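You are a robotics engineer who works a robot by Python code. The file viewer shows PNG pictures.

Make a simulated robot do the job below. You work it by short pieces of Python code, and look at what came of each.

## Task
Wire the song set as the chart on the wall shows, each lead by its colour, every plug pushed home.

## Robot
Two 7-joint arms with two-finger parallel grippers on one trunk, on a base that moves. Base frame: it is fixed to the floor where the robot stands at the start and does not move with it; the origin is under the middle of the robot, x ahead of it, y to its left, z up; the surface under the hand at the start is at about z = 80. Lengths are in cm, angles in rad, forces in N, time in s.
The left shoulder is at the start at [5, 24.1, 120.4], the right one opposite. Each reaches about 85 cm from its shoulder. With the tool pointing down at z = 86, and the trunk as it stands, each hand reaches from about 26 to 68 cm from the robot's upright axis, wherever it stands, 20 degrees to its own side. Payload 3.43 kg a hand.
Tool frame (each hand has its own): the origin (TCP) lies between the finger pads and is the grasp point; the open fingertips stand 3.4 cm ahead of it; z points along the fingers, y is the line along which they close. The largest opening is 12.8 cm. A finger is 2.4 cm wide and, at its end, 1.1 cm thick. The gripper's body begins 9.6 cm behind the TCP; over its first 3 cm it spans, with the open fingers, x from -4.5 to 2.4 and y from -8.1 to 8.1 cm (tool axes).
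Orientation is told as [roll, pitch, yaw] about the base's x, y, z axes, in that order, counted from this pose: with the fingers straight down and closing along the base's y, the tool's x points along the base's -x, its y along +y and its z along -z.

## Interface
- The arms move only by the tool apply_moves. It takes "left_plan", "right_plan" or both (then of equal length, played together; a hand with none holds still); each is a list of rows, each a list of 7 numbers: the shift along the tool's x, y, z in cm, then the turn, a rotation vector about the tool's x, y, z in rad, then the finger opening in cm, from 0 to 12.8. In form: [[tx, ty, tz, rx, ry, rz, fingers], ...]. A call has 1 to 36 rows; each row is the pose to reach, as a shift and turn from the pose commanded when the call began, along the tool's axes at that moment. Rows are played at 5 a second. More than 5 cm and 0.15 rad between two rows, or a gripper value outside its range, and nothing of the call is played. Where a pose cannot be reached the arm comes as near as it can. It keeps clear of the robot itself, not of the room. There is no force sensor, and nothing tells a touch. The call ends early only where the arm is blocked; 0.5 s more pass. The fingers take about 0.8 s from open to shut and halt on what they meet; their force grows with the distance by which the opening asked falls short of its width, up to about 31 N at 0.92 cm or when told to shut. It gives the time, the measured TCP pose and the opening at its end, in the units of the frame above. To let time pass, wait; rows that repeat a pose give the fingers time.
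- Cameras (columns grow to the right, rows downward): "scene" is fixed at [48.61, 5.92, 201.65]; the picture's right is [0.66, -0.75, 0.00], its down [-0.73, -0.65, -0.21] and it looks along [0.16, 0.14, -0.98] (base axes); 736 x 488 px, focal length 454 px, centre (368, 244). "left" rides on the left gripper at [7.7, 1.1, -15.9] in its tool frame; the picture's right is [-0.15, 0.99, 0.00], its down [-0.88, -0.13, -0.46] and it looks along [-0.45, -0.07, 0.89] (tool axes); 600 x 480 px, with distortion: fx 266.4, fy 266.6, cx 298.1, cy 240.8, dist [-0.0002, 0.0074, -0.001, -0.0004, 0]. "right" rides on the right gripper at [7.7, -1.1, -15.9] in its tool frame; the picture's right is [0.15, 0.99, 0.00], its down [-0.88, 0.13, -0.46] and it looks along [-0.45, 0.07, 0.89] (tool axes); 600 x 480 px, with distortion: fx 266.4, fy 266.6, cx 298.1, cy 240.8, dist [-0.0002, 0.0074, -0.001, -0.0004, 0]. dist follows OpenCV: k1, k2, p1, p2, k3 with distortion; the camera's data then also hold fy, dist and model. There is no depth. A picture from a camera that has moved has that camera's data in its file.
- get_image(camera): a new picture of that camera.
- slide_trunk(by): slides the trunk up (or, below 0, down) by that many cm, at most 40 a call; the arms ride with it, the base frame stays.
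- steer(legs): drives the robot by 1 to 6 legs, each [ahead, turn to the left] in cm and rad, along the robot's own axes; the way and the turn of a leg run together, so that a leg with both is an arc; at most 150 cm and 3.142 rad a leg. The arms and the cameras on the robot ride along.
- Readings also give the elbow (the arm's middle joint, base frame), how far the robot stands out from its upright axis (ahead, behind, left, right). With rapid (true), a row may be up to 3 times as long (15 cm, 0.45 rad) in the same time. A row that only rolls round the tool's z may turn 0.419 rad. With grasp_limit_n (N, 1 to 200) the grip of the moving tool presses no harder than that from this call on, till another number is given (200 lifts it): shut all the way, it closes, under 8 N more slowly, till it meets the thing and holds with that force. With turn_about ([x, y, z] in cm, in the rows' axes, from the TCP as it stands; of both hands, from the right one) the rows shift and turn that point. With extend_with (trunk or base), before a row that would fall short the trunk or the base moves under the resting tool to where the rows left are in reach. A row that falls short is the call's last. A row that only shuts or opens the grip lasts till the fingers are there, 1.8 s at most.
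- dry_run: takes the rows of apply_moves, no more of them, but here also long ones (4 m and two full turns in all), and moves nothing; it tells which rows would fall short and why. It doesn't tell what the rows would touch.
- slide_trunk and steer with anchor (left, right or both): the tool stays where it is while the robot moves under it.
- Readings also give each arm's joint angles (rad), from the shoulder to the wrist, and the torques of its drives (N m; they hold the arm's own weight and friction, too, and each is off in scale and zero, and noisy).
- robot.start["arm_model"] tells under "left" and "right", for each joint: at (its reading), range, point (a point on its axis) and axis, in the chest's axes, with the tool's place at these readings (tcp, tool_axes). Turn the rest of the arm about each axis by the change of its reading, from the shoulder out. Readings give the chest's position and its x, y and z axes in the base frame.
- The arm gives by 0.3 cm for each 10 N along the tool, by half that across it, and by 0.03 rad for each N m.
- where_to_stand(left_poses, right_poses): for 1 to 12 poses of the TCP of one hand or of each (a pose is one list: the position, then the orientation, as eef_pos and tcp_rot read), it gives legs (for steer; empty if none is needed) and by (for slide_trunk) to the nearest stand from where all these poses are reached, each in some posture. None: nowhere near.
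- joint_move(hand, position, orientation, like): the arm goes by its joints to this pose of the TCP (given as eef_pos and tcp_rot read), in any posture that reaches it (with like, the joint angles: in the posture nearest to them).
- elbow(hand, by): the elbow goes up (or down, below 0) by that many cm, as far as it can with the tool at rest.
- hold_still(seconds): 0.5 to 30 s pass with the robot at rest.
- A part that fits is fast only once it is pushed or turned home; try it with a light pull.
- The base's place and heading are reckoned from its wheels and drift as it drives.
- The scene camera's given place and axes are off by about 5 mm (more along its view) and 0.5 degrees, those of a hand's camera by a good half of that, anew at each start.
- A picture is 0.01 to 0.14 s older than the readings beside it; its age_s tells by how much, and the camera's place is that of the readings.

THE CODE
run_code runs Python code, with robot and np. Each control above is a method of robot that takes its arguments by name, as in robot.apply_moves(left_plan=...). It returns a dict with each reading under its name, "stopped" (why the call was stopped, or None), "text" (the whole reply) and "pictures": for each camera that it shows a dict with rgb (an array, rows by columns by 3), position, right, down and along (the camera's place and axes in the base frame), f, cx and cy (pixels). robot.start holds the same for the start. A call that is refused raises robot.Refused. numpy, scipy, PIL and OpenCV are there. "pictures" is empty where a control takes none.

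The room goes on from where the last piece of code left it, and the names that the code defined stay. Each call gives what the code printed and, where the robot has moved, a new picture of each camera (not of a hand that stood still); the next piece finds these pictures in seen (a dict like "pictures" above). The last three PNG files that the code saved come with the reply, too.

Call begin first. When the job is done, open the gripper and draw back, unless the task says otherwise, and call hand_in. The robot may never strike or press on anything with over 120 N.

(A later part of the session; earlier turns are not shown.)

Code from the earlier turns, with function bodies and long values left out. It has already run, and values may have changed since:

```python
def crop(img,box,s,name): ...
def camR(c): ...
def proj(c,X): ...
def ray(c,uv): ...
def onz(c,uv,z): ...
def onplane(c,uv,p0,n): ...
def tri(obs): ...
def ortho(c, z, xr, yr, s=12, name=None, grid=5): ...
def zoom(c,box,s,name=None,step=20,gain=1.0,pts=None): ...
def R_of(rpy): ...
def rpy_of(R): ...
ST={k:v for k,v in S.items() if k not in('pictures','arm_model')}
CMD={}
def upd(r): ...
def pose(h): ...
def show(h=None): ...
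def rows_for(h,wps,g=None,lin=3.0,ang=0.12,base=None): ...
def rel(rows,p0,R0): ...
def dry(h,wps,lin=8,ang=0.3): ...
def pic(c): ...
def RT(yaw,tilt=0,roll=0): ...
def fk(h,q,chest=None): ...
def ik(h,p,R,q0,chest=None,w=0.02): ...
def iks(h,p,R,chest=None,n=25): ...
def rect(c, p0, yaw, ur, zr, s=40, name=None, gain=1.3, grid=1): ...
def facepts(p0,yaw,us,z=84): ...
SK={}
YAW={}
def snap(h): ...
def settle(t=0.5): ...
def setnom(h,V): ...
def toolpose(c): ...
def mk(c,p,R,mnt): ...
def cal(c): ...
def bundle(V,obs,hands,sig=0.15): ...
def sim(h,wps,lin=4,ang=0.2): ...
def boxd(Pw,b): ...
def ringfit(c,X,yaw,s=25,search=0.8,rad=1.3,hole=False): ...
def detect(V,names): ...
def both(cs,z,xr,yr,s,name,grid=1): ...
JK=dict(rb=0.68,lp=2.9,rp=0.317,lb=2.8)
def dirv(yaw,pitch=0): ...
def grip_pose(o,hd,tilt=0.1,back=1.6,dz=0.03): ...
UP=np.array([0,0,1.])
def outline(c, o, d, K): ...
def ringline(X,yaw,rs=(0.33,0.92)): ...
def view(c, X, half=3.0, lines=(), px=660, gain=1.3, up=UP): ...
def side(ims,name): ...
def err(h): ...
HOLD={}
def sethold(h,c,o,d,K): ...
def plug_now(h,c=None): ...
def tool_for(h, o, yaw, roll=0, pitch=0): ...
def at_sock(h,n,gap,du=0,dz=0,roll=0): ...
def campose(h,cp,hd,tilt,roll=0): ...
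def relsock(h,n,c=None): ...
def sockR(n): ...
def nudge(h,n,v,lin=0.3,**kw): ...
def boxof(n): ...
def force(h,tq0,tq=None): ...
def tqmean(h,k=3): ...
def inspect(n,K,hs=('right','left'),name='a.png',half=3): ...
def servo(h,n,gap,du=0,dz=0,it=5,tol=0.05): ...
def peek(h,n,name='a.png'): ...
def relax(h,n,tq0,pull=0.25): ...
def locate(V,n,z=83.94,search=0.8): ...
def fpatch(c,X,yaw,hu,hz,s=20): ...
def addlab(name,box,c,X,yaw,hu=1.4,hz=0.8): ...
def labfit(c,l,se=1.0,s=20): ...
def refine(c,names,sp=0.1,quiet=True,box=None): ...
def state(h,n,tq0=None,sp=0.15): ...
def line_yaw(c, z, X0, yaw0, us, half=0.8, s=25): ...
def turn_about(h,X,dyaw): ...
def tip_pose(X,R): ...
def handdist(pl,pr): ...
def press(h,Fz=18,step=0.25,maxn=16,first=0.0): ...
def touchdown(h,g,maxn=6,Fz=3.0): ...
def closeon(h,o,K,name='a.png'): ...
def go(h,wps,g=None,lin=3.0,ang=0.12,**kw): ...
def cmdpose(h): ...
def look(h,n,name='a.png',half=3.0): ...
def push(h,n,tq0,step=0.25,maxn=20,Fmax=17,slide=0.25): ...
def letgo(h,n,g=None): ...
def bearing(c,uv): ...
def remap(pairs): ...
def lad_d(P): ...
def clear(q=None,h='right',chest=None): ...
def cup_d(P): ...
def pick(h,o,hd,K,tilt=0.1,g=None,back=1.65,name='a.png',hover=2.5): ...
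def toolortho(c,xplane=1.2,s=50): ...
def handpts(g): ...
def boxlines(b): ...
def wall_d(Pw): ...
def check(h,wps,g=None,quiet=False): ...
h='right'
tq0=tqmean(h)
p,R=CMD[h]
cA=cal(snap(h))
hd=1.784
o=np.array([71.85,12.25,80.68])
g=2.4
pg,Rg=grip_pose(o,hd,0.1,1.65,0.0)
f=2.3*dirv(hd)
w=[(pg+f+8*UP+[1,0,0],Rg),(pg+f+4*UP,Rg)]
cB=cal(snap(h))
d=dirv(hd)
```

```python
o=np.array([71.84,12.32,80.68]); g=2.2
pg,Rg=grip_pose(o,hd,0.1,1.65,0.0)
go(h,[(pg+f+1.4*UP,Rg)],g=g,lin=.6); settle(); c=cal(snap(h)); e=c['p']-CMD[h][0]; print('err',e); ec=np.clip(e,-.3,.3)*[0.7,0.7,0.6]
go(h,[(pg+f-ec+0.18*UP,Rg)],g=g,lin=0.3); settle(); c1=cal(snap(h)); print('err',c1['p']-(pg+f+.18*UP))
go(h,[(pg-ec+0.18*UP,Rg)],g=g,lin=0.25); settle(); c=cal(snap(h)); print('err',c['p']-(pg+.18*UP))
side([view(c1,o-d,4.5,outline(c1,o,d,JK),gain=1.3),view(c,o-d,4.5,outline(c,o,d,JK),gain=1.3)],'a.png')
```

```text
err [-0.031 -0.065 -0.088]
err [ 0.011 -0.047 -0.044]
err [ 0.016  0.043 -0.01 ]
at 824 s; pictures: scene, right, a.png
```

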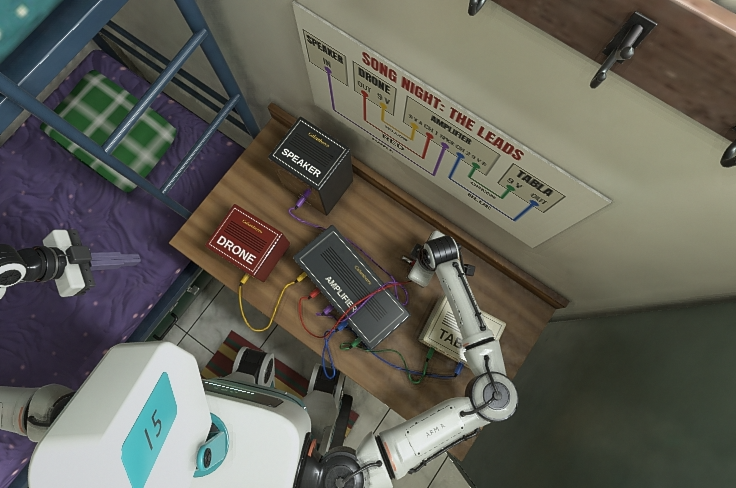

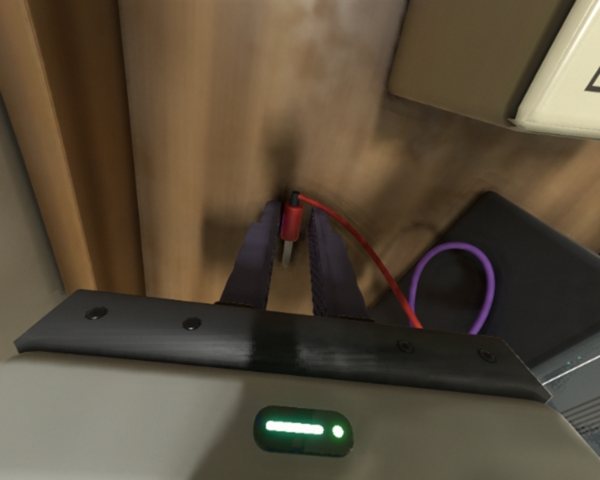

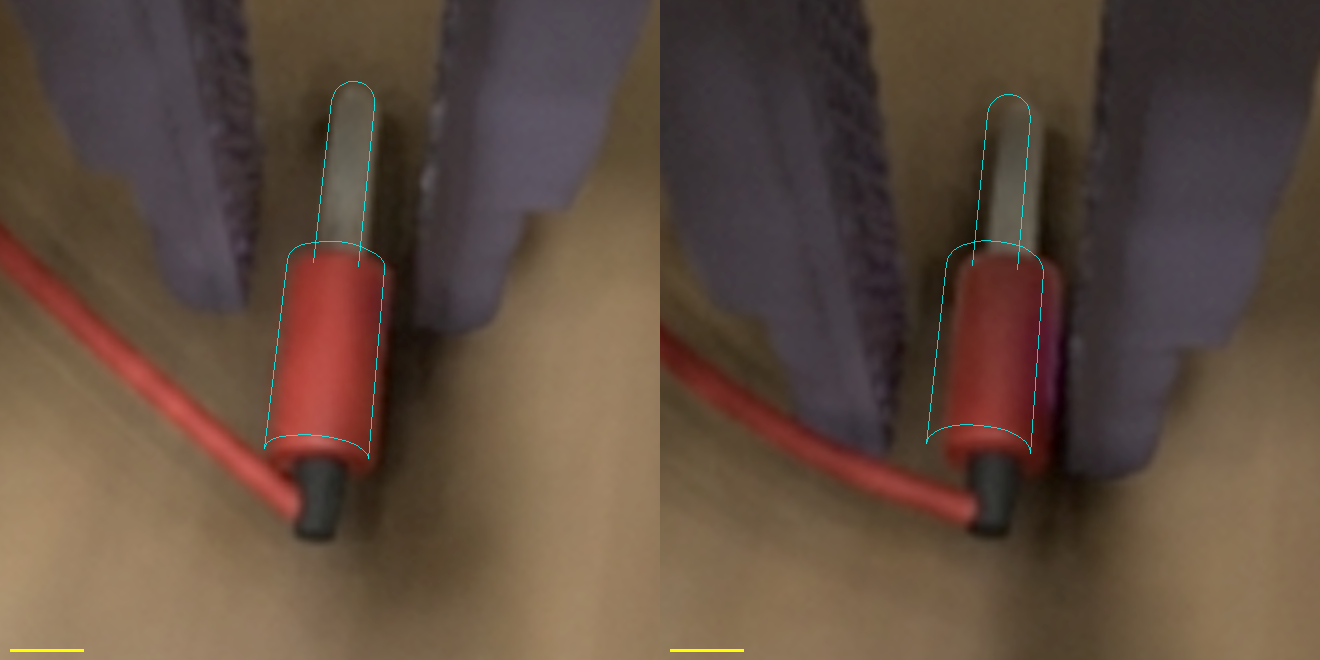

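```python
rt=np.array([np.sin(hd),-np.cos(hd),0])
o=o-0.1*d+0.22*rt
p,R=CMD[h]; go(h,[(p-0.17*d+0.15*rt,R)],g=g,lin=0.1); settle()
touchdown(h,g,Fz=2.0); c=closeon(h,o,JK); print(HOLD[h])
```

```text
corner z 80.05 F [-0.1  0.1 -0.5]
corner z 79.88 F [-0.5  0.7 -2.7]
w 1.3 corner z 79.8997743488169
in hand [-1.828  0.06   2.923] [-0.995 -0.     0.101]
{'o': array([-1.828,  0.06 ,  2.923]), 'd': array([-0.995, -0.   ,  0.101]), 'K': {'rb': 0.68, 'lp': 3.0, 'rp': 0.317, 'lb': 2.8}}
at 830 s; pictures: scene, right, a.png
```

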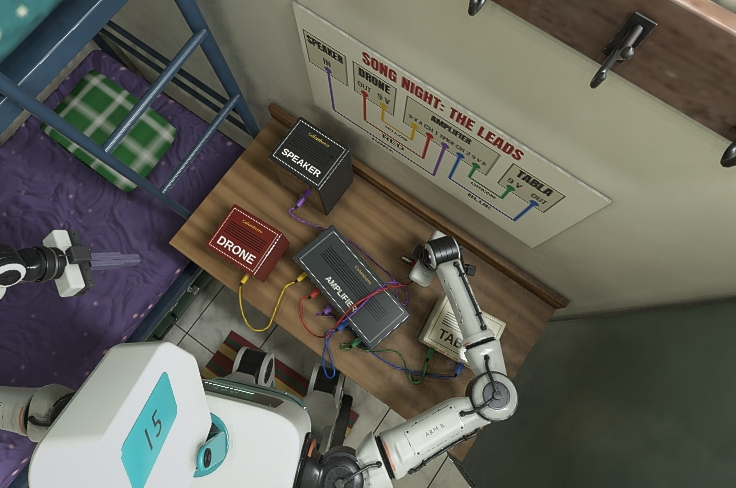

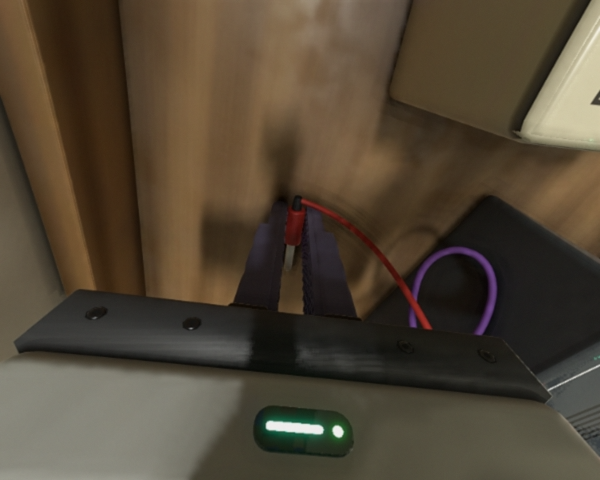

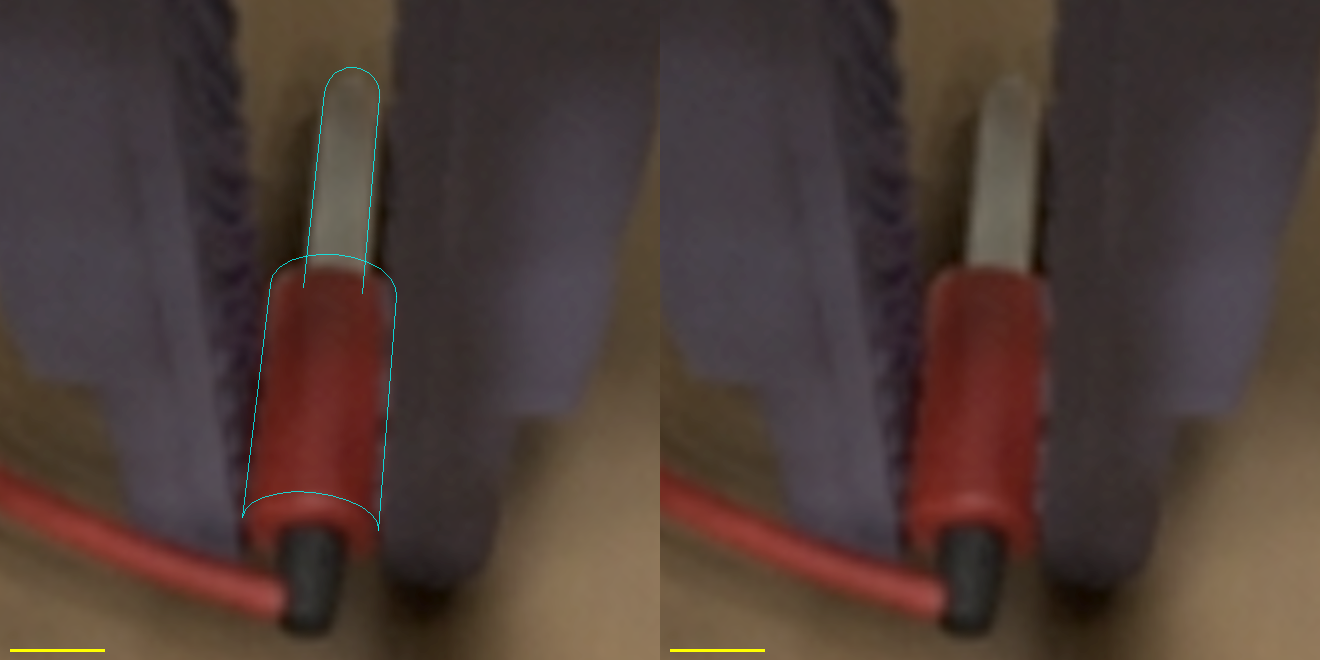

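```python
HOLD[h]['o']=HOLD[h]['o']-0.06*HOLD[h]['d']+np.array([0,-0.02,0.07])
p,R=CMD[h]
w=[(p+8*UP,R),([68,15,104],RT(1.5,0.1)),([56,20,108],RT(0.9,0.1))]
check(h,w,1.2); sim(h,w); dry(h,w)
go(h,w,g=0,lin=1.5); settle()
print(SK['dOUT'],SK['d9V'],YAW['dOUT']); locate([snap('left')],'dOUT',search=1.2)
for roll in (0.1,0.2,0.3,0.4):
    w=[([44,32,104],RT(0.5,0.1)),at_sock(h,'dOUT',2,dz=14,roll=roll),at_sock(h,'dOUT',2,roll=roll),at_sock(h,'dOUT',-3.2,roll=roll)]
    print(roll,w[2][0]); check(h,w,1.2); sim(h,w); dry(h,w)
```

```text
near: {'table': (1.33, [72.5, 10.3, 84.8])}
sim: cupboard clearance 10.4 err 0.0 end q [ 2.027  0.727 -1.538  1.854  1.928 -1.719  0.78 ] elbow [ 56.286 -10.952 124.172]
every row is in reach
[39.152 49.043 83.94 ] [40.448 42.157 83.94 ] 0.18
dOUT old [39.152 49.043 83.94 ] on z: [39.043 48.973 83.94 ] sd [0. 0. 0.] 1 tri None
0.1 [32.262 47.465 86.715]
near: {'drone': (0.34, [37.4, 48.4, 86.7])}
sim: cupboard clearance 19.0 err 0.0 end q [ 1.768 -0.33  -1.888  1.268  1.742 -1.207  1.902] elbow [ 46.633  19.01  118.339]
right hand would fall short: row 6, 7, 8, 9 (row 6: the arm would meet the robot's body; short by 2.2 cm and 0.035 rad; another posture of the arm reaches the last pose; with extend_with the robot looks for a place from which the rows are in reach)
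0.2 [32.312 47.194 86.67 ]
near: {'drone': (0.34, [37.4, 48.1, 86.7]), 'table': (2.9, [37.4, 48.1, 86.7])}
sim: cupboard clearance 19.0 err 0.0 end q [ 1.773 -0.248 -1.887  1.407  1.655 -1.102  1.993] elbow [ 48.531  17.334 118.639]
every row is in reach
0.3 [32.36  46.929 86.597]
near: {'drone': (0.34, [37.5, 47.9, 86.6]), 'table': (2.75, [37.5, 47.9, 86.6])}
sim: cupboard clearance 19.0 err 0.0 end q [ 1.767 -0.173 -1.891  1.53   1.545 -1.006  2.09 ] elbow [ 50.196  15.688 118.601]
every row is in reach
0.4 [32.407 46.672 86.497]
near: {'drone': (0.34, [37.5, 47.6, 86.5]), 'table': (2.61, [37.5, 47.6, 86.5])}
sim: cupboard clearance 19.0 err 0.0 end q [ 1.751 -0.103 -1.899  1.638  1.409 -0.921  2.194] elbow [ 51.688  14.071 118.182]
every row is in reach
at 836 s; pictures: scene, right
```

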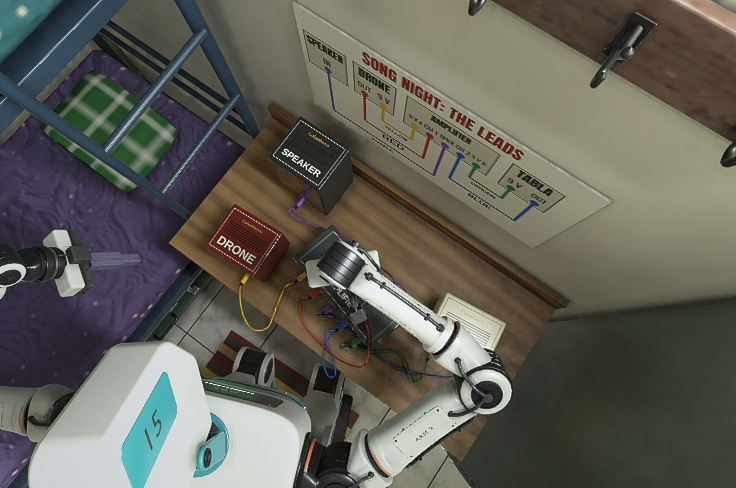

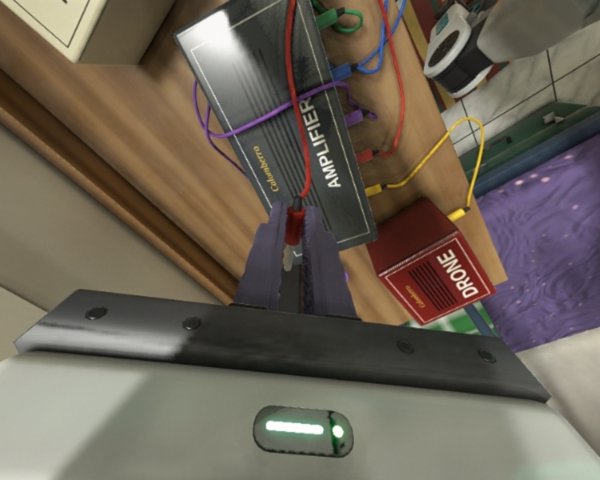

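```python
yd=0.18; dD=dirv(yd); tD=np.array([-np.sin(yd),np.cos(yd),0])
back=np.array([39.1,49.0,85.0])+13*dD
pr=at_sock(h,'dOUT',-3.2,roll=0.28)
for yaw,tilt,roll in [(0.18,0.0,0),(0.18,-0.05,0),(-0.4,0,0),(-1.39,0,0),(-1.39,0.1,0),(-1.39,0.2,0)]:
    R=RT(yaw,tilt,roll); pb,_=tip_pose(back+2.0*dD,R)
    w=[([36,54,104],RT(-0.4,0.4)),([48,52,102],RT((yaw-0.4)/2,0.2)),(pb+10*UP,R),(pb,R)]
    print((yaw,tilt,roll),pb.round(1),'hd',round(handdist((pb,R),pr),1)); check('left',w,0); sim('left',w); dry('left',w)
```

```text
(0.18, 0.0, 0) [53.9 51.7 88.4] hd 3.8
near: {'drone': (0.72, [53.9, 51.7, 94.1])}
sim: cupboard clearance 2.4 err 0.0 end q [ 1.588  0.388 -1.645  1.246  1.608 -1.512  0.524] elbow [ 24.987  59.905 113.683]
every row is in reach
(0.18, -0.05, 0) [54.  51.7 88.4] hd 4.7
near: {'drone': (0.72, [54.0, 51.7, 94.1])}
sim: cupboard clearance 2.4 err 0.0 end q [ 1.586  0.343 -1.646  1.16   1.636 -1.557  0.482] elbow [ 25.999  58.949 113.629]
every row is in reach
(-0.4, 0, 0) [53.9 51.7 88.4] hd 3.6
near: {'drone': (-0.02, [53.9, 51.7, 89.8])}
sim: cupboard clearance 2.4 err 0.0 end q [ 1.583  0.388 -1.636  1.245  1.601 -1.517 -0.056] elbow [ 24.983  59.911 113.547]
every row is in reach
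(-1.39, 0, 0) [53.9 51.7 88.4] hd 5.3
near: {'drone': (0.22, [53.9, 51.7, 88.4]), 'spk': (2.02, [53.9, 51.7, 91.3])}
sim: cupboard clearance 2.4 err 0.0 end q [ 1.567  0.389 -1.608  1.246  1.58  -1.533 -1.045] elbow [ 24.968  59.925 113.118]
every row is in reach
(-1.39, 0.1, 0) [53.8 52.  88.4] hd 5.3
near: {'drone': (0.22, [53.8, 52.0, 88.4]), 'spk': (2.09, [53.8, 52.0, 91.2])}
sim: cupboard clearance 2.4 err 0.0 end q [ 1.538  0.429 -1.562  1.223  1.634 -1.511 -1.112] elbow [ 24.005  60.741 112.368]
every row is in reach
(-1.39, 0.2, 0) [53.7 52.3 88.3] hd 5.2
near: {'drone': (0.22, [53.7, 52.3, 88.3]), 'spk': (2.17, [53.7, 52.3, 88.3])}
sim: cupboard clearance 2.4 err 0.0 end q [ 1.505  0.463 -1.517  1.19   1.692 -1.496 -1.183] elbow [ 23.156  61.376 111.547]
every row is in reach
at 836 s; pictures: scene
```

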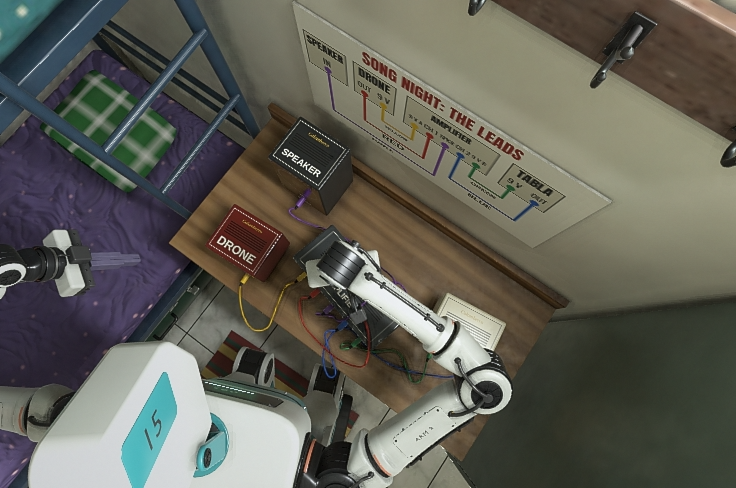

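```python
RB=RT(0.18,-0.12); pb,_=tip_pose(back+2.2*dD,RB)
w=[([34,53,104],RT(-0.3,0.4)),([48,51,102],RT(0,0.15)),(pb+10*UP,RB),(pb,RB)]
print('hd',handdist((pb,RB),pr),[round(handdist(x,CMD['right']),1) for x in w]); check('left',w,0); sim('left',w); dry('left',w)
go('left',w[:3],g=0,lin=1.5); settle(); print(clear(h='left')); show()
cl=cal(snap('left'))
ortho(cl,91.8,(36,66),(34,60),30,'a.png',grid=2)
```

```text
hd 6.323914772172269 [np.float64(26.6), np.float64(15.3), np.float64(16.6), np.float64(20.6)]
near: {'drone': (0.93, [54.5, 51.8, 88.4])}
sim: cupboard clearance 3.1 err 0.0 end q [ 1.577  0.267 -1.641  1.012  1.66  -1.626  0.411] elbow [ 27.617  57.225 113.36 ]
every row is in reach
10.7
left pos [54.34, 51.75, 98.39] rot [0.003, 0.12, 0.18] w 0.0 elb [27.69, 56.91, 118.24] q [1.733, 0.253, -1.576, 0.974, 1.728, -1.798, 0.403] tq [16.28, 1.31, 4.88, -0.14, -0.09, -0.12, 0.0]
right pos [55.92, 19.88, 108.09] rot [-0.001, -0.098, 0.902] w 1.29 elb [56.4, -11.11, 123.67] q [2.016, 0.724, -1.518, 1.857, 1.925, -1.73, 0.787] tq [11.21, 0.04, 4.98, -2.72, -0.2, -0.15, 0.05]
t 841.5 base [11.49, 13.35, 0.514] chest [11.64, 13.35, 113.11]
at 841 s; pictures: scene, left, a.png
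```

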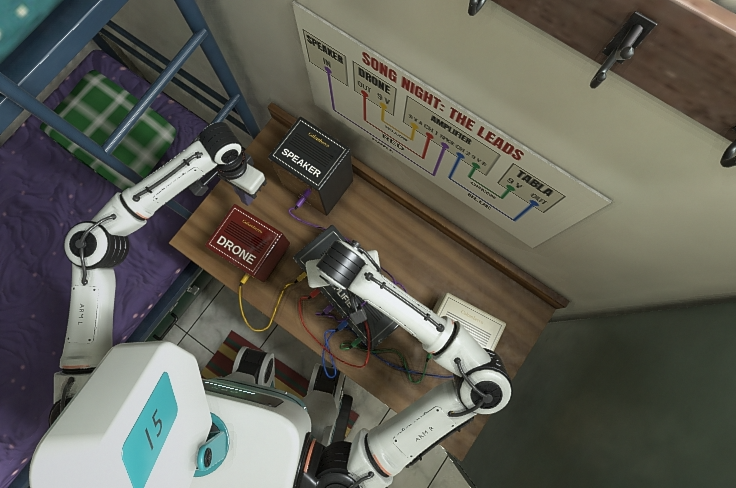

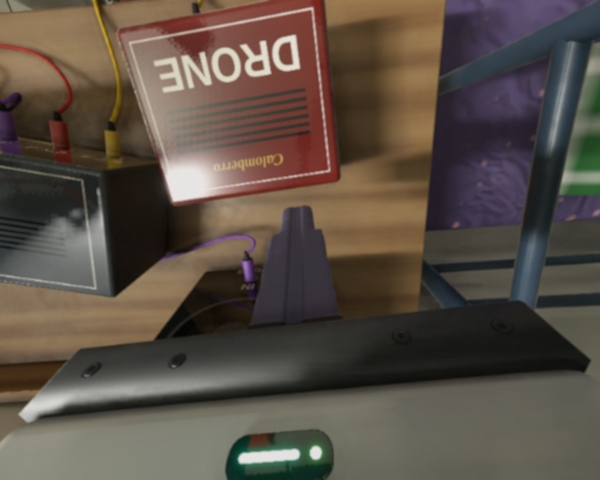

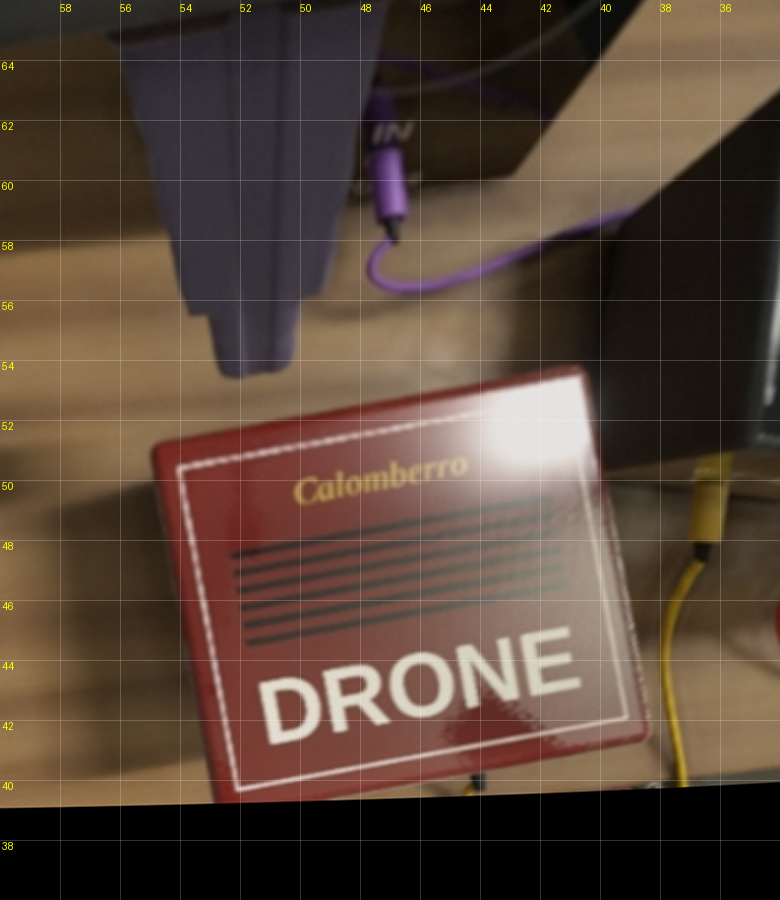

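```python
go('left',[(pb,RB)],g=0,lin=1.0); settle()
go('left',[(pb-0.6*dD,RB)],g=0,lin=0.3); settle()
tl0=tqmean('left')
for i in range(8):
    p,R=CMD['left']; go('left',[(p-0.15*dD,R)],g=0,lin=0.08); settle()
    F=force('left',tl0); pp,_=pose('left'); print('cmd %.2f read %.2f'%((CMD['left'][0]-pb)@dD,(pp-pb)@dD),'F',round(F@dD,1),F.round(1))
    if F@dD<-2.2: break
print(clear(h='left'))
```

```text
cmd -0.75 read -0.91 F -0.5 [-0.5 -0.1 -0.1]
cmd -0.90 read -0.93 F -3.0 [-2.9 -0.5  0.3]
10.1
at 849 s; pictures: scene, left
```

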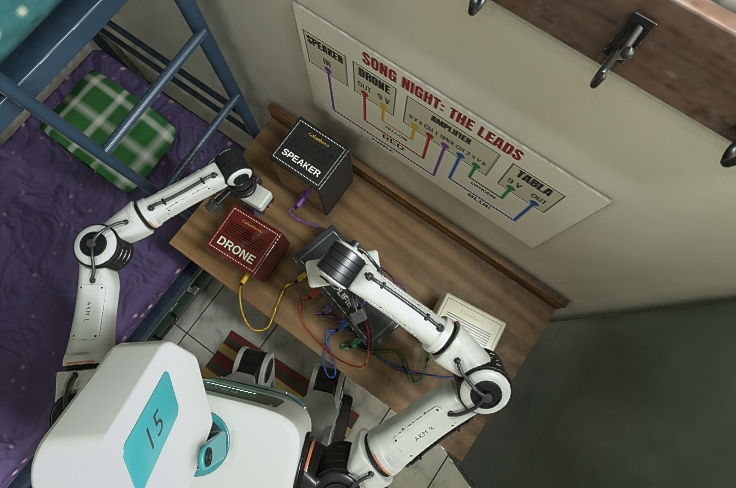

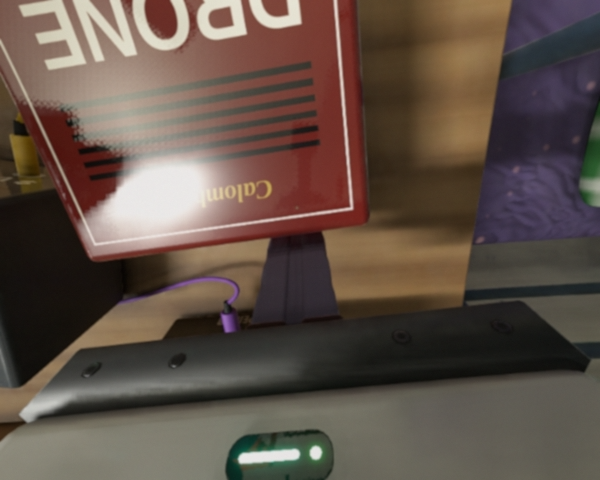

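```python
def armdist(wps,g=1.3):
    ql=ST['left_joint angles']; pl,Rl,ptl,_=fk('left',ql); t=np.linspace(0,1,15)[:,None]
    L=np.vstack([ptl[1]+t*(ptl[3]-ptl[1]),ptl[3]+t*(ptl[5]-ptl[3]),ptl[5]+t*(pl-12*Rl[:,2]-ptl[5])])
    q=np.array(ST['right_joint angles']); worst=99
    for p,R,_ in rows_for('right',wps,None,2,0.1,cmdpose('right')):
        q,e,el=ik('right',p,R,q); _,_,pt,_=fk('right',q)
        A=np.vstack([pt[3]+t*(pt[5]-pt[3]),pt[5]+t*(p-12*R[:,2]-pt[5])])
        d1=np.linalg.norm(L[:,None]-A[None],axis=2).min()-12.5
        d2=np.linalg.norm(L[:,None]-(handpts(g)@R.T+p)[None],axis=2).min()-6.5
        d3=handdist((pl,Rl),(p,R))
        if min(d1,d2,d3)<worst: worst=min(d1,d2,d3); wh=(p.round(1),round(d1,1),round(d2,1),round(d3,1))
    print('arm-arm',wh)
ROLL=0.25
w=[([44,26,104],RT(0.6,0.1)),([33,34,98],RT(0.4,0.1,0.1)),at_sock(h,'dOUT',3.5,du=-6,dz=6,roll=ROLL),at_sock(h,'dOUT',2.5,du=-4.5,dz=3.5,roll=ROLL)]
w2=[at_sock(h,'dOUT',1.5,roll=ROLL),at_sock(h,'dOUT',-3.2,roll=ROLL)]
armdist(w); armdist(w+w2); check(h,w,1.3); dry(h,w+w2)
```

```text
arm-arm (array([32.6, 42.5, 90.1]), np.float64(6.3), np.float64(4.1), np.float64(10.7))
arm-arm (array([37.5, 48. , 86.6]), np.float64(2.0), np.float64(1.5), np.float64(5.5))
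near: {}
every row is in reach
at 849 s; pictures: scene
```

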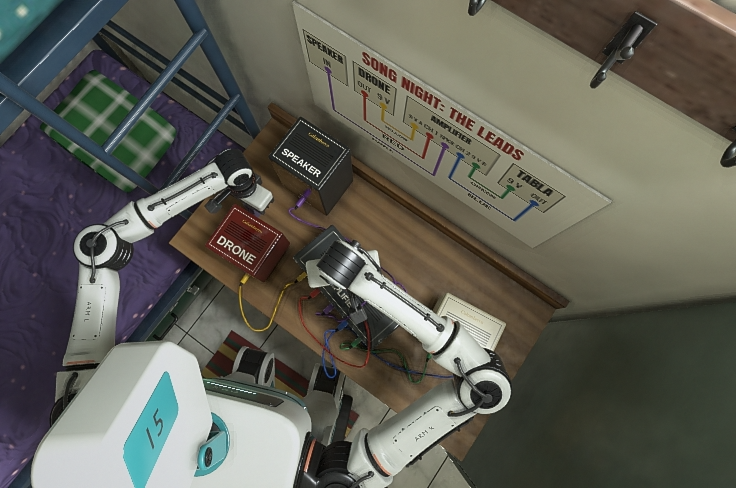

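```python
ROLL=0.33
w=[([44,26,104],RT(0.6,0.1)),([33,34,98],RT(0.4,0.1,0.15)),at_sock(h,'dOUT',3.5,du=-6,dz=6,roll=ROLL),at_sock(h,'dOUT',2.0,du=-5.0,dz=3.5,roll=ROLL)]
w2=[at_sock(h,'dOUT',1.5,roll=ROLL),at_sock(h,'dOUT',-3.2,roll=ROLL)]
armdist(w+w2); check(h,w,1.3); dry(h,w+w2)
go(h,w,g=0,lin=1.2); settle(); show(); V1=snap(h)
print(locate([V1],'dOUT',search=1.0))
c=cal(V1); po,pd=plug_now(h,c)
view(c,(po+SK['dOUT'])/2,7,ringline(SK['dOUT'],YAW['dOUT'])+ringline(SK['d9V'],YAW['d9V'])+outline(c,po,pd,JK),gain=1.5,px=900).save('a.png')
```

```text
arm-arm (array([37.5, 47.8, 86.6]), np.float64(3.9), np.float64(2.1), np.float64(5.4))
near: {}
every row is in reach
left pos [53.54, 51.68, 88.37] rot [-0.004, 0.116, 0.181] w 0.0 elb [26.63, 57.94, 113.33] q [1.574, 0.307, -1.635, 1.086, 1.658, -1.62, 0.445] tq [14.89, 0.71, 4.7, 0.29, 0.32, -0.99, -0.03]
right pos [33.32, 41.93, 90.0] rot [0.33, -0.098, 0.143] w 1.29 elb [51.51, 12.83, 121.72] q [1.857, -0.073, -1.817, 1.869, 1.457, -1.054, 2.358] tq [10.42, 3.37, 5.49, -1.65, -0.41, -0.03, 0.05]
t 858.1 base [11.49, 13.35, 0.514] chest [11.76, 13.46, 113.33]
dOUT not seen
None
at 858 s; pictures: scene, right, a.png
```

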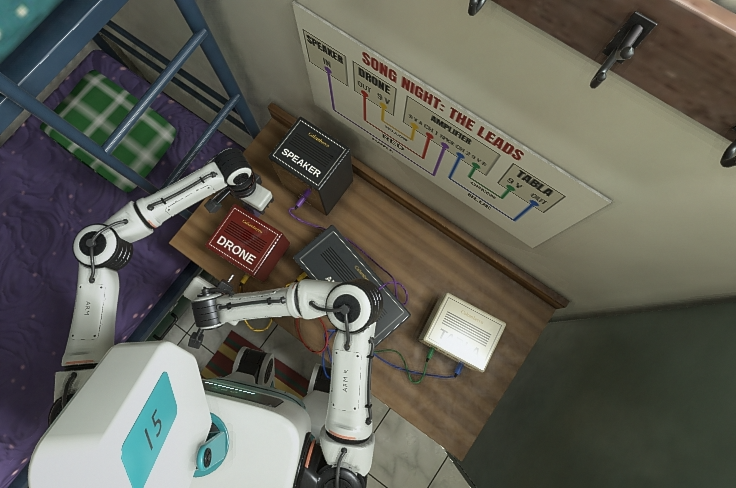

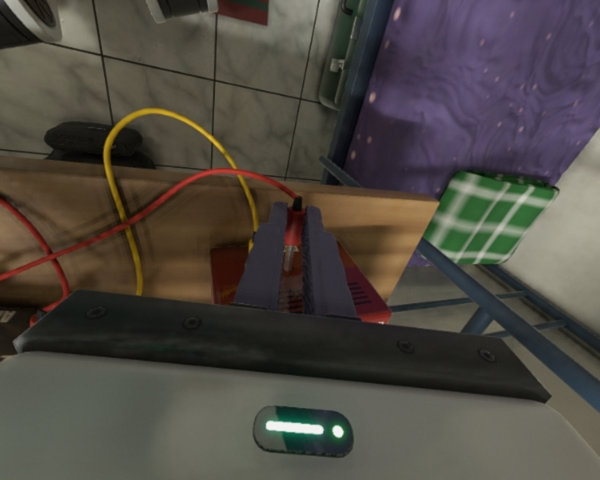

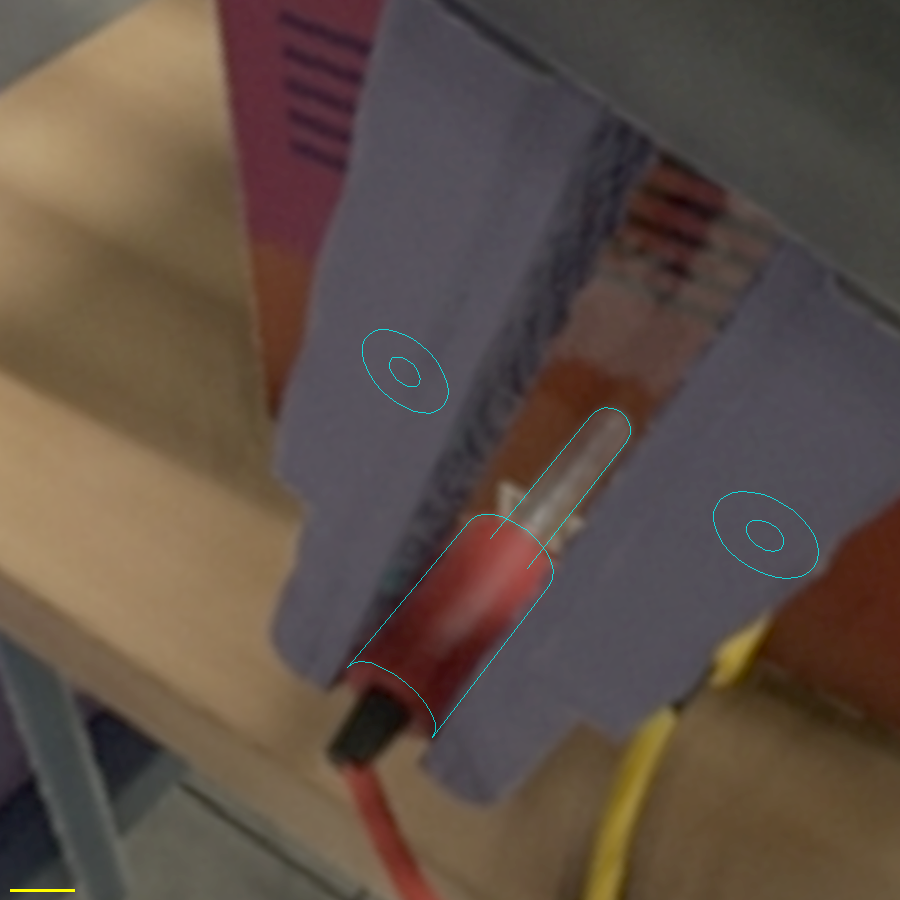

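```python
go(h,[at_sock(h,'dOUT',2.0,du=-8.0,dz=3.2,roll=ROLL)],g=0,lin=0.8); settle(); V1=snap(h)
X1=locate([V1],'dOUT',search=1.0); print(ringfit(cal(V1),SK['dOUT'],YAW['dOUT']))
go(h,[at_sock(h,'dOUT',2.0,du=-3.0,dz=3.2,roll=ROLL),at_sock(h,'dOUT',1.6,du=0,dz=1.0,roll=ROLL),at_sock(h,'dOUT',1.5,dz=0.05,roll=ROLL)],g=0,lin=0.7); settle(); V2=snap(h)
c=cal(V2); po,pd=plug_now(h,c); RL=ringline(SK['dOUT'],YAW['dOUT'])+ringline(SK['d9V'],YAW['d9V'])
side([view(cal(V1),SK['dOUT'],4,RL,gain=1.5),view(c,(po+SK['dOUT'])/2,4,RL+outline(c,po,pd,JK),gain=1.5)],'a.png'); state(h,'dOUT')
```

```text
dOUT not seen
{'uv': array([346.045, 259.525]), 'X': array([39.192, 48.823, 84.117]), 'q': np.float64(0.13332448005872308), 'm': np.float32(0.8991833), 'ro': np.float64(0.8619492417047458), 'ri': np.float64(0.3558234581135489)}
cmd [-1.5   0.    0.05] read [-1.45 -0.01  0.  ] vis(0) [-1.45 -0.01  0.  ] ang [-0.003  0.002] w 1.29
at 864 s; pictures: scene, right, a.png
```

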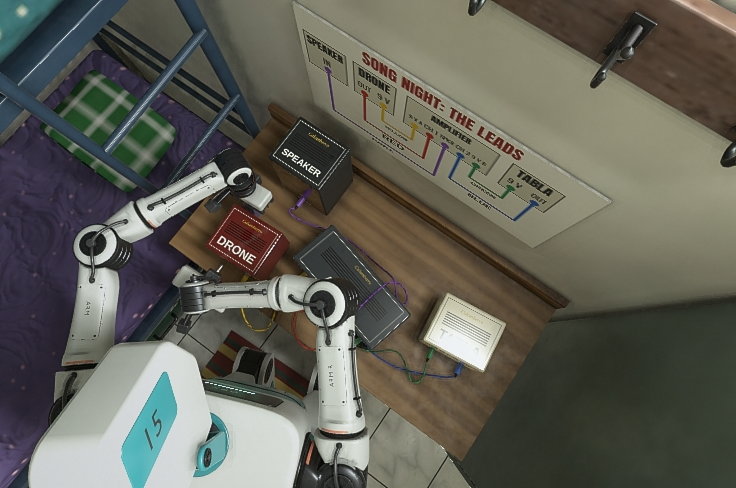

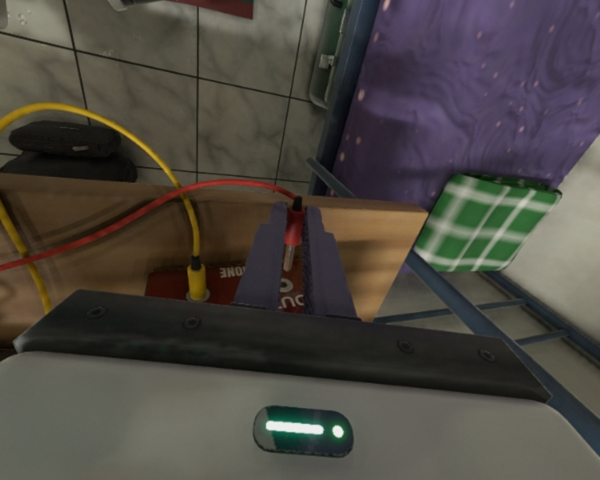

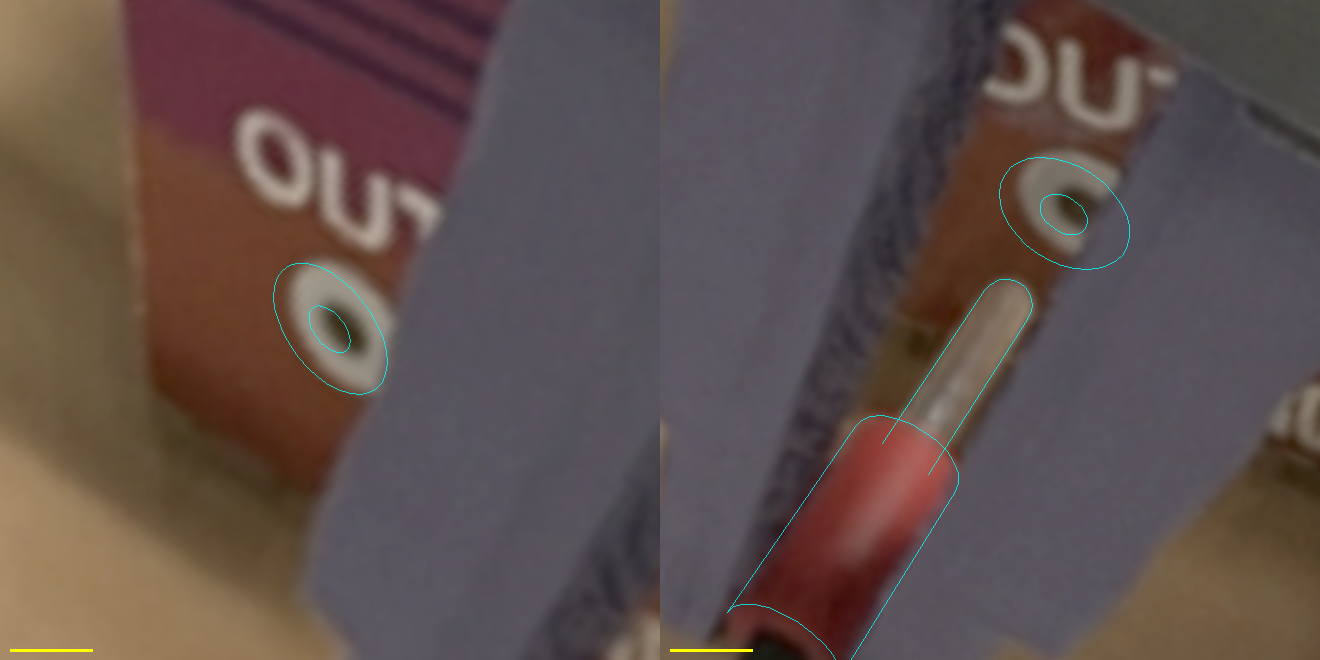

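```python
X1=onz(cal(V1),np.array([346.045,259.525]),83.94); print(X1, X1-SK['dOUT'])
old=SK['dOUT'].copy(); SK['dOUT']=np.array(X1)
c=cal(V2); RL=ringline(SK['dOUT'],YAW['dOUT'])
side([view(cal(V1),SK['dOUT'],2,RL,gain=1.5),view(c,SK['dOUT'],2,RL+outline(c,po,pd,JK),gain=1.5)],'a.png')
```

```text
[39.316 48.979 83.94 ] [ 0.165 -0.064  0.   ]
at 864 s; pictures: a.png
```

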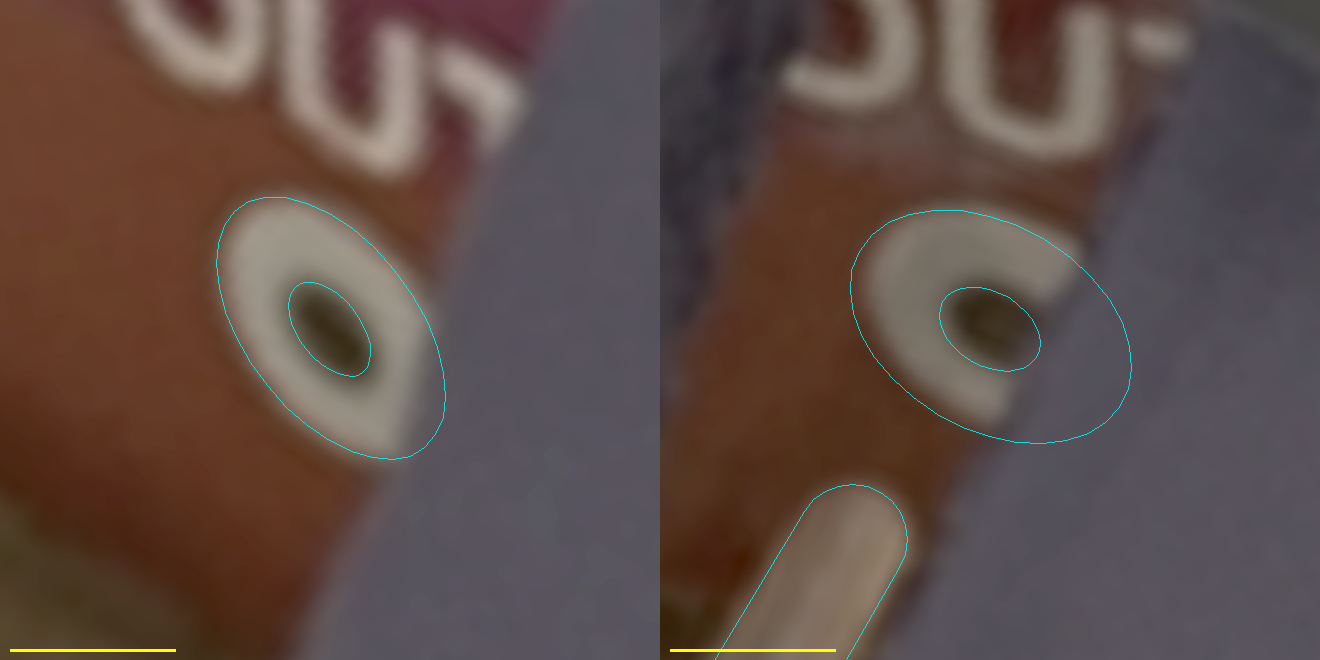

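```python
SK['dOUT']=SK['dOUT']+0.05*dD+0.025*tD
def onface(c,uv,X0,yaw):
    A=onz(c,np.array(uv,float),80.); r=A-c['position']; n=dirv(yaw)
    return c['position']+r*((X0-c['position'])@n)/(r@n)
addlab('U','drone',c,SK['dOUT']+2.0*UP+0.3*tD,YAW['dOUT'],hu=0.65,hz=0.8)
Xn=onface(c,(230,272),SK['dOUT'],yd); print(Xn)
addlab('NE','drone',c,Xn,yd,hu=0.8,hz=0.9)
print(servo(h,'dOUT',0.3)); peek(h,'dOUT')
```

```text
[40.146 44.697 81.655]
cmd [-1.7   0.07  0.05] read [-1.65  0.05  0.  ] vis(2) [-1.65  0.05  0.  ] ang [-0.003  0.002] w 1.29
cmd [-0.35  0.03  0.05] read [-0.32 -0.07 -0.08] vis(1) [-0.25 -0.11 -0.07] ang [-0.003  0.001] w 1.29
cmd [-0.4   0.11  0.1 ] read [-0.3   0.07  0.03] vis(1) [-0.3  -0.01  0.03] ang [-0.002  0.002] w 1.29
True
at 866 s; pictures: scene, right, a.png
```

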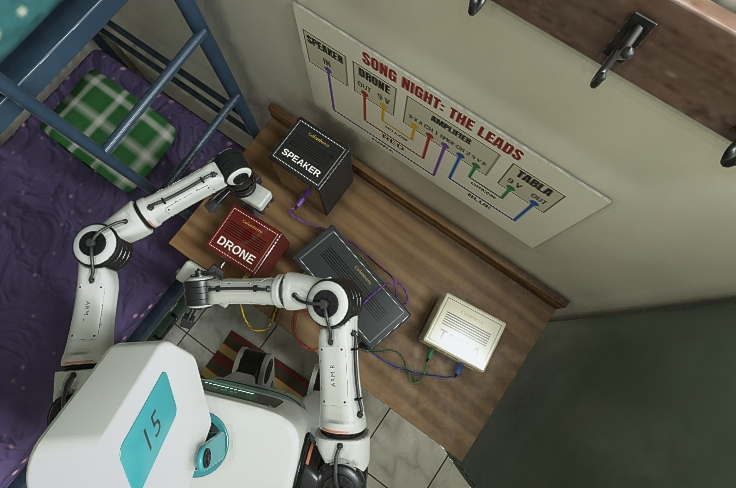

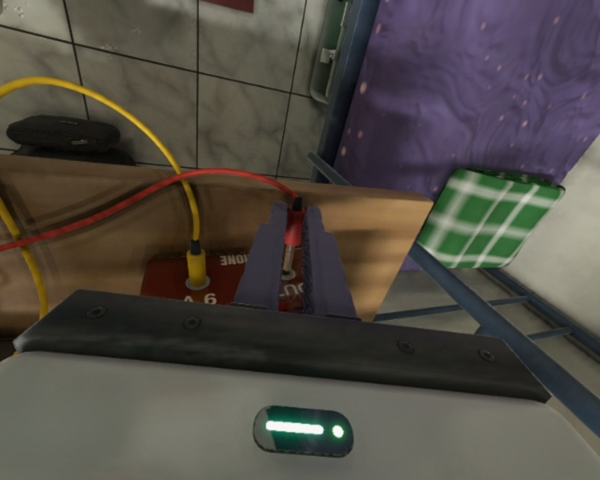

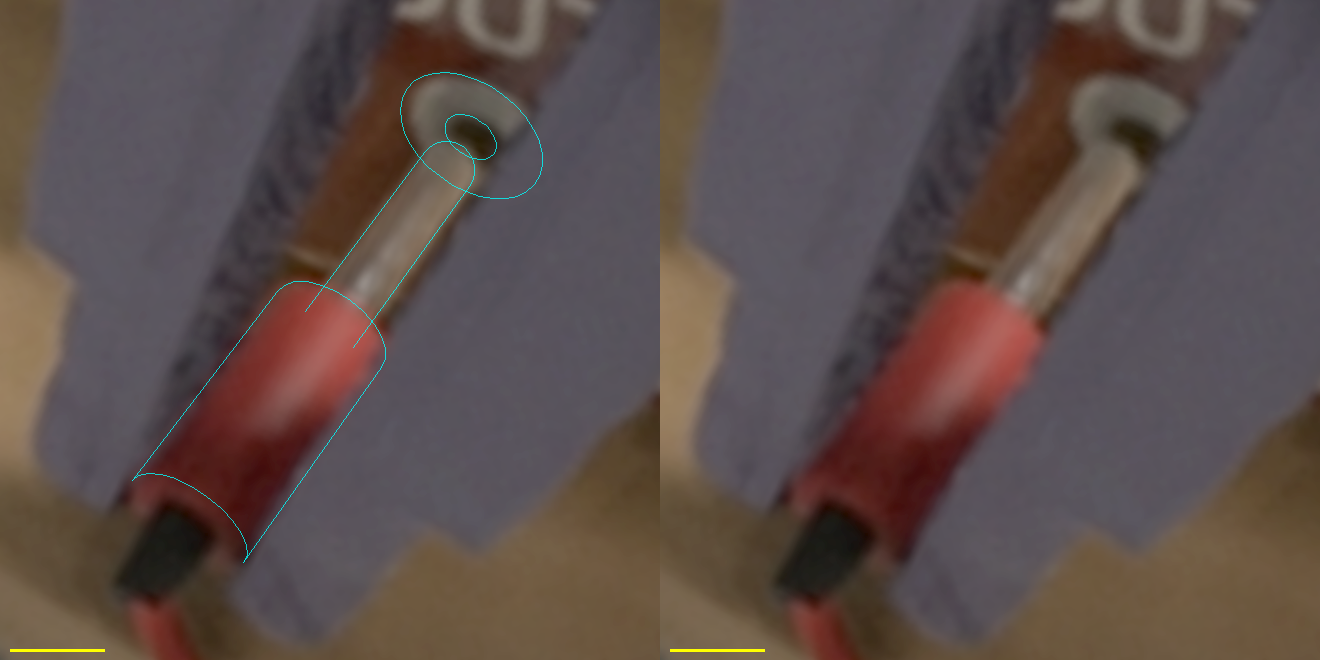

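```python
tq0=tqmean(h)
print(push(h,'dOUT',tq0,step=0.3,maxn=15,Fmax=15.0,slide=0.5)); peek(h,'dOUT'); print('left F',force('left',tl0).round(1))
```

```text
cmd [-0.1   0.11  0.1 ] read [0.   0.02 0.01] vis(1) [ 0.01 -0.06  0.01] ang [-0.002  0.002] w 1.29 F [-0.3 -0.3  0.6]
cmd [0.2  0.11 0.1 ] read [0.18 0.   0.12] vis(1) [ 0.25 -0.12  0.13] ang [-0.005  0.002] w 1.29 F [ 1.   0.9 -0.4]
cmd [0.5  0.11 0.1 ] read [ 0.36 -0.04 -0.  ] vis(1) [ 0.56 -0.1   0.02] ang [-0.007  0.002] w 1.29 F [ 1.1  2.5 -1.2]
cmd [0.8  0.11 0.1 ] read [ 0.76 -0.06  0.06] vis(1) [ 0.83 -0.1   0.07] ang [-0.008  0.001] w 1.29 F [ 0.8  2.7 -0.8]
cmd [1.1  0.11 0.1 ] read [ 1.   -0.14  0.1 ] vis(1) [ 1.03 -0.12  0.1 ] ang [-0.006  0.   ] w 1.29 F [ 2.3  2.5 -1.1]
cmd [1.4  0.11 0.1 ] read [ 1.07 -0.13  0.06] vis(1) [ 1.15 -0.12  0.07] ang [-0.004 -0.003] w 1.29 F [ 3.6  2.2 -1.3]
cmd [1.7  0.11 0.1 ] read [ 1.57 -0.02  0.04] vis(1) [ 1.6  -0.12  0.05] ang [-0.007 -0.001] w 1.29 F [ 2.5  3.4 -2.2]
cmd [2.   0.11 0.1 ] read [ 1.64 -0.12  0.04] vis(1) [ 1.78 -0.12  0.06] ang [-0.005 -0.002] w 1.29 F [ 4.1  2.8 -2.1]
cmd [2.3  0.11 0.1 ] read [ 1.74 -0.03  0.04] vis(1) [ 1.89 -0.12  0.05] ang [-0.003 -0.006] w 1.29 F [ 7.5  3.7 -2.5]
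cmd [2.6  0.11 0.1 ] read [ 1.92 -0.13  0.02] vis(1) [ 1.99 -0.11  0.02] ang [-0.001 -0.011] w 1.29 F [10.5  4.2 -2. ]
cmd [2.9  0.11 0.1 ] read [ 2.43 -0.02  0.08] vis(1) [ 2.45 -0.12  0.08] ang [-0.001 -0.007] w 1.29 F [ 8.4  3.9 -1.6]
cmd [3.2  0.11 0.1 ] read [ 2.7  -0.06  0.11] vis(1) [ 2.73 -0.13  0.11] ang [-0.001 -0.007] w 1.29 F [ 8.2  3.7 -1.5]
cmd [3.5  0.11 0.1 ] read [ 2.95 -0.07  0.09] vis(1) [ 2.98 -0.12  0.09] ang [-0.002 -0.009] w 1.29 F [ 8.6  4.9 -2.2]
cmd [3.8  0.11 0.1 ] read [ 2.9  -0.07  0.09] vis(1) [ 2.98 -0.12  0.1 ] ang [ 0.003 -0.014] w 1.29 F [12.2  4.5 -1.9]
cmd [4.1  0.11 0.1 ] read [2.92 0.05 0.04] vis(1) [ 3.01 -0.11  0.05] ang [ 0.006 -0.017] w 1.29 F [14.6  3.  -2.2]
None
left F [-6.8 -1.3  0.4]
at 885 s; pictures: scene, right, a.png
```

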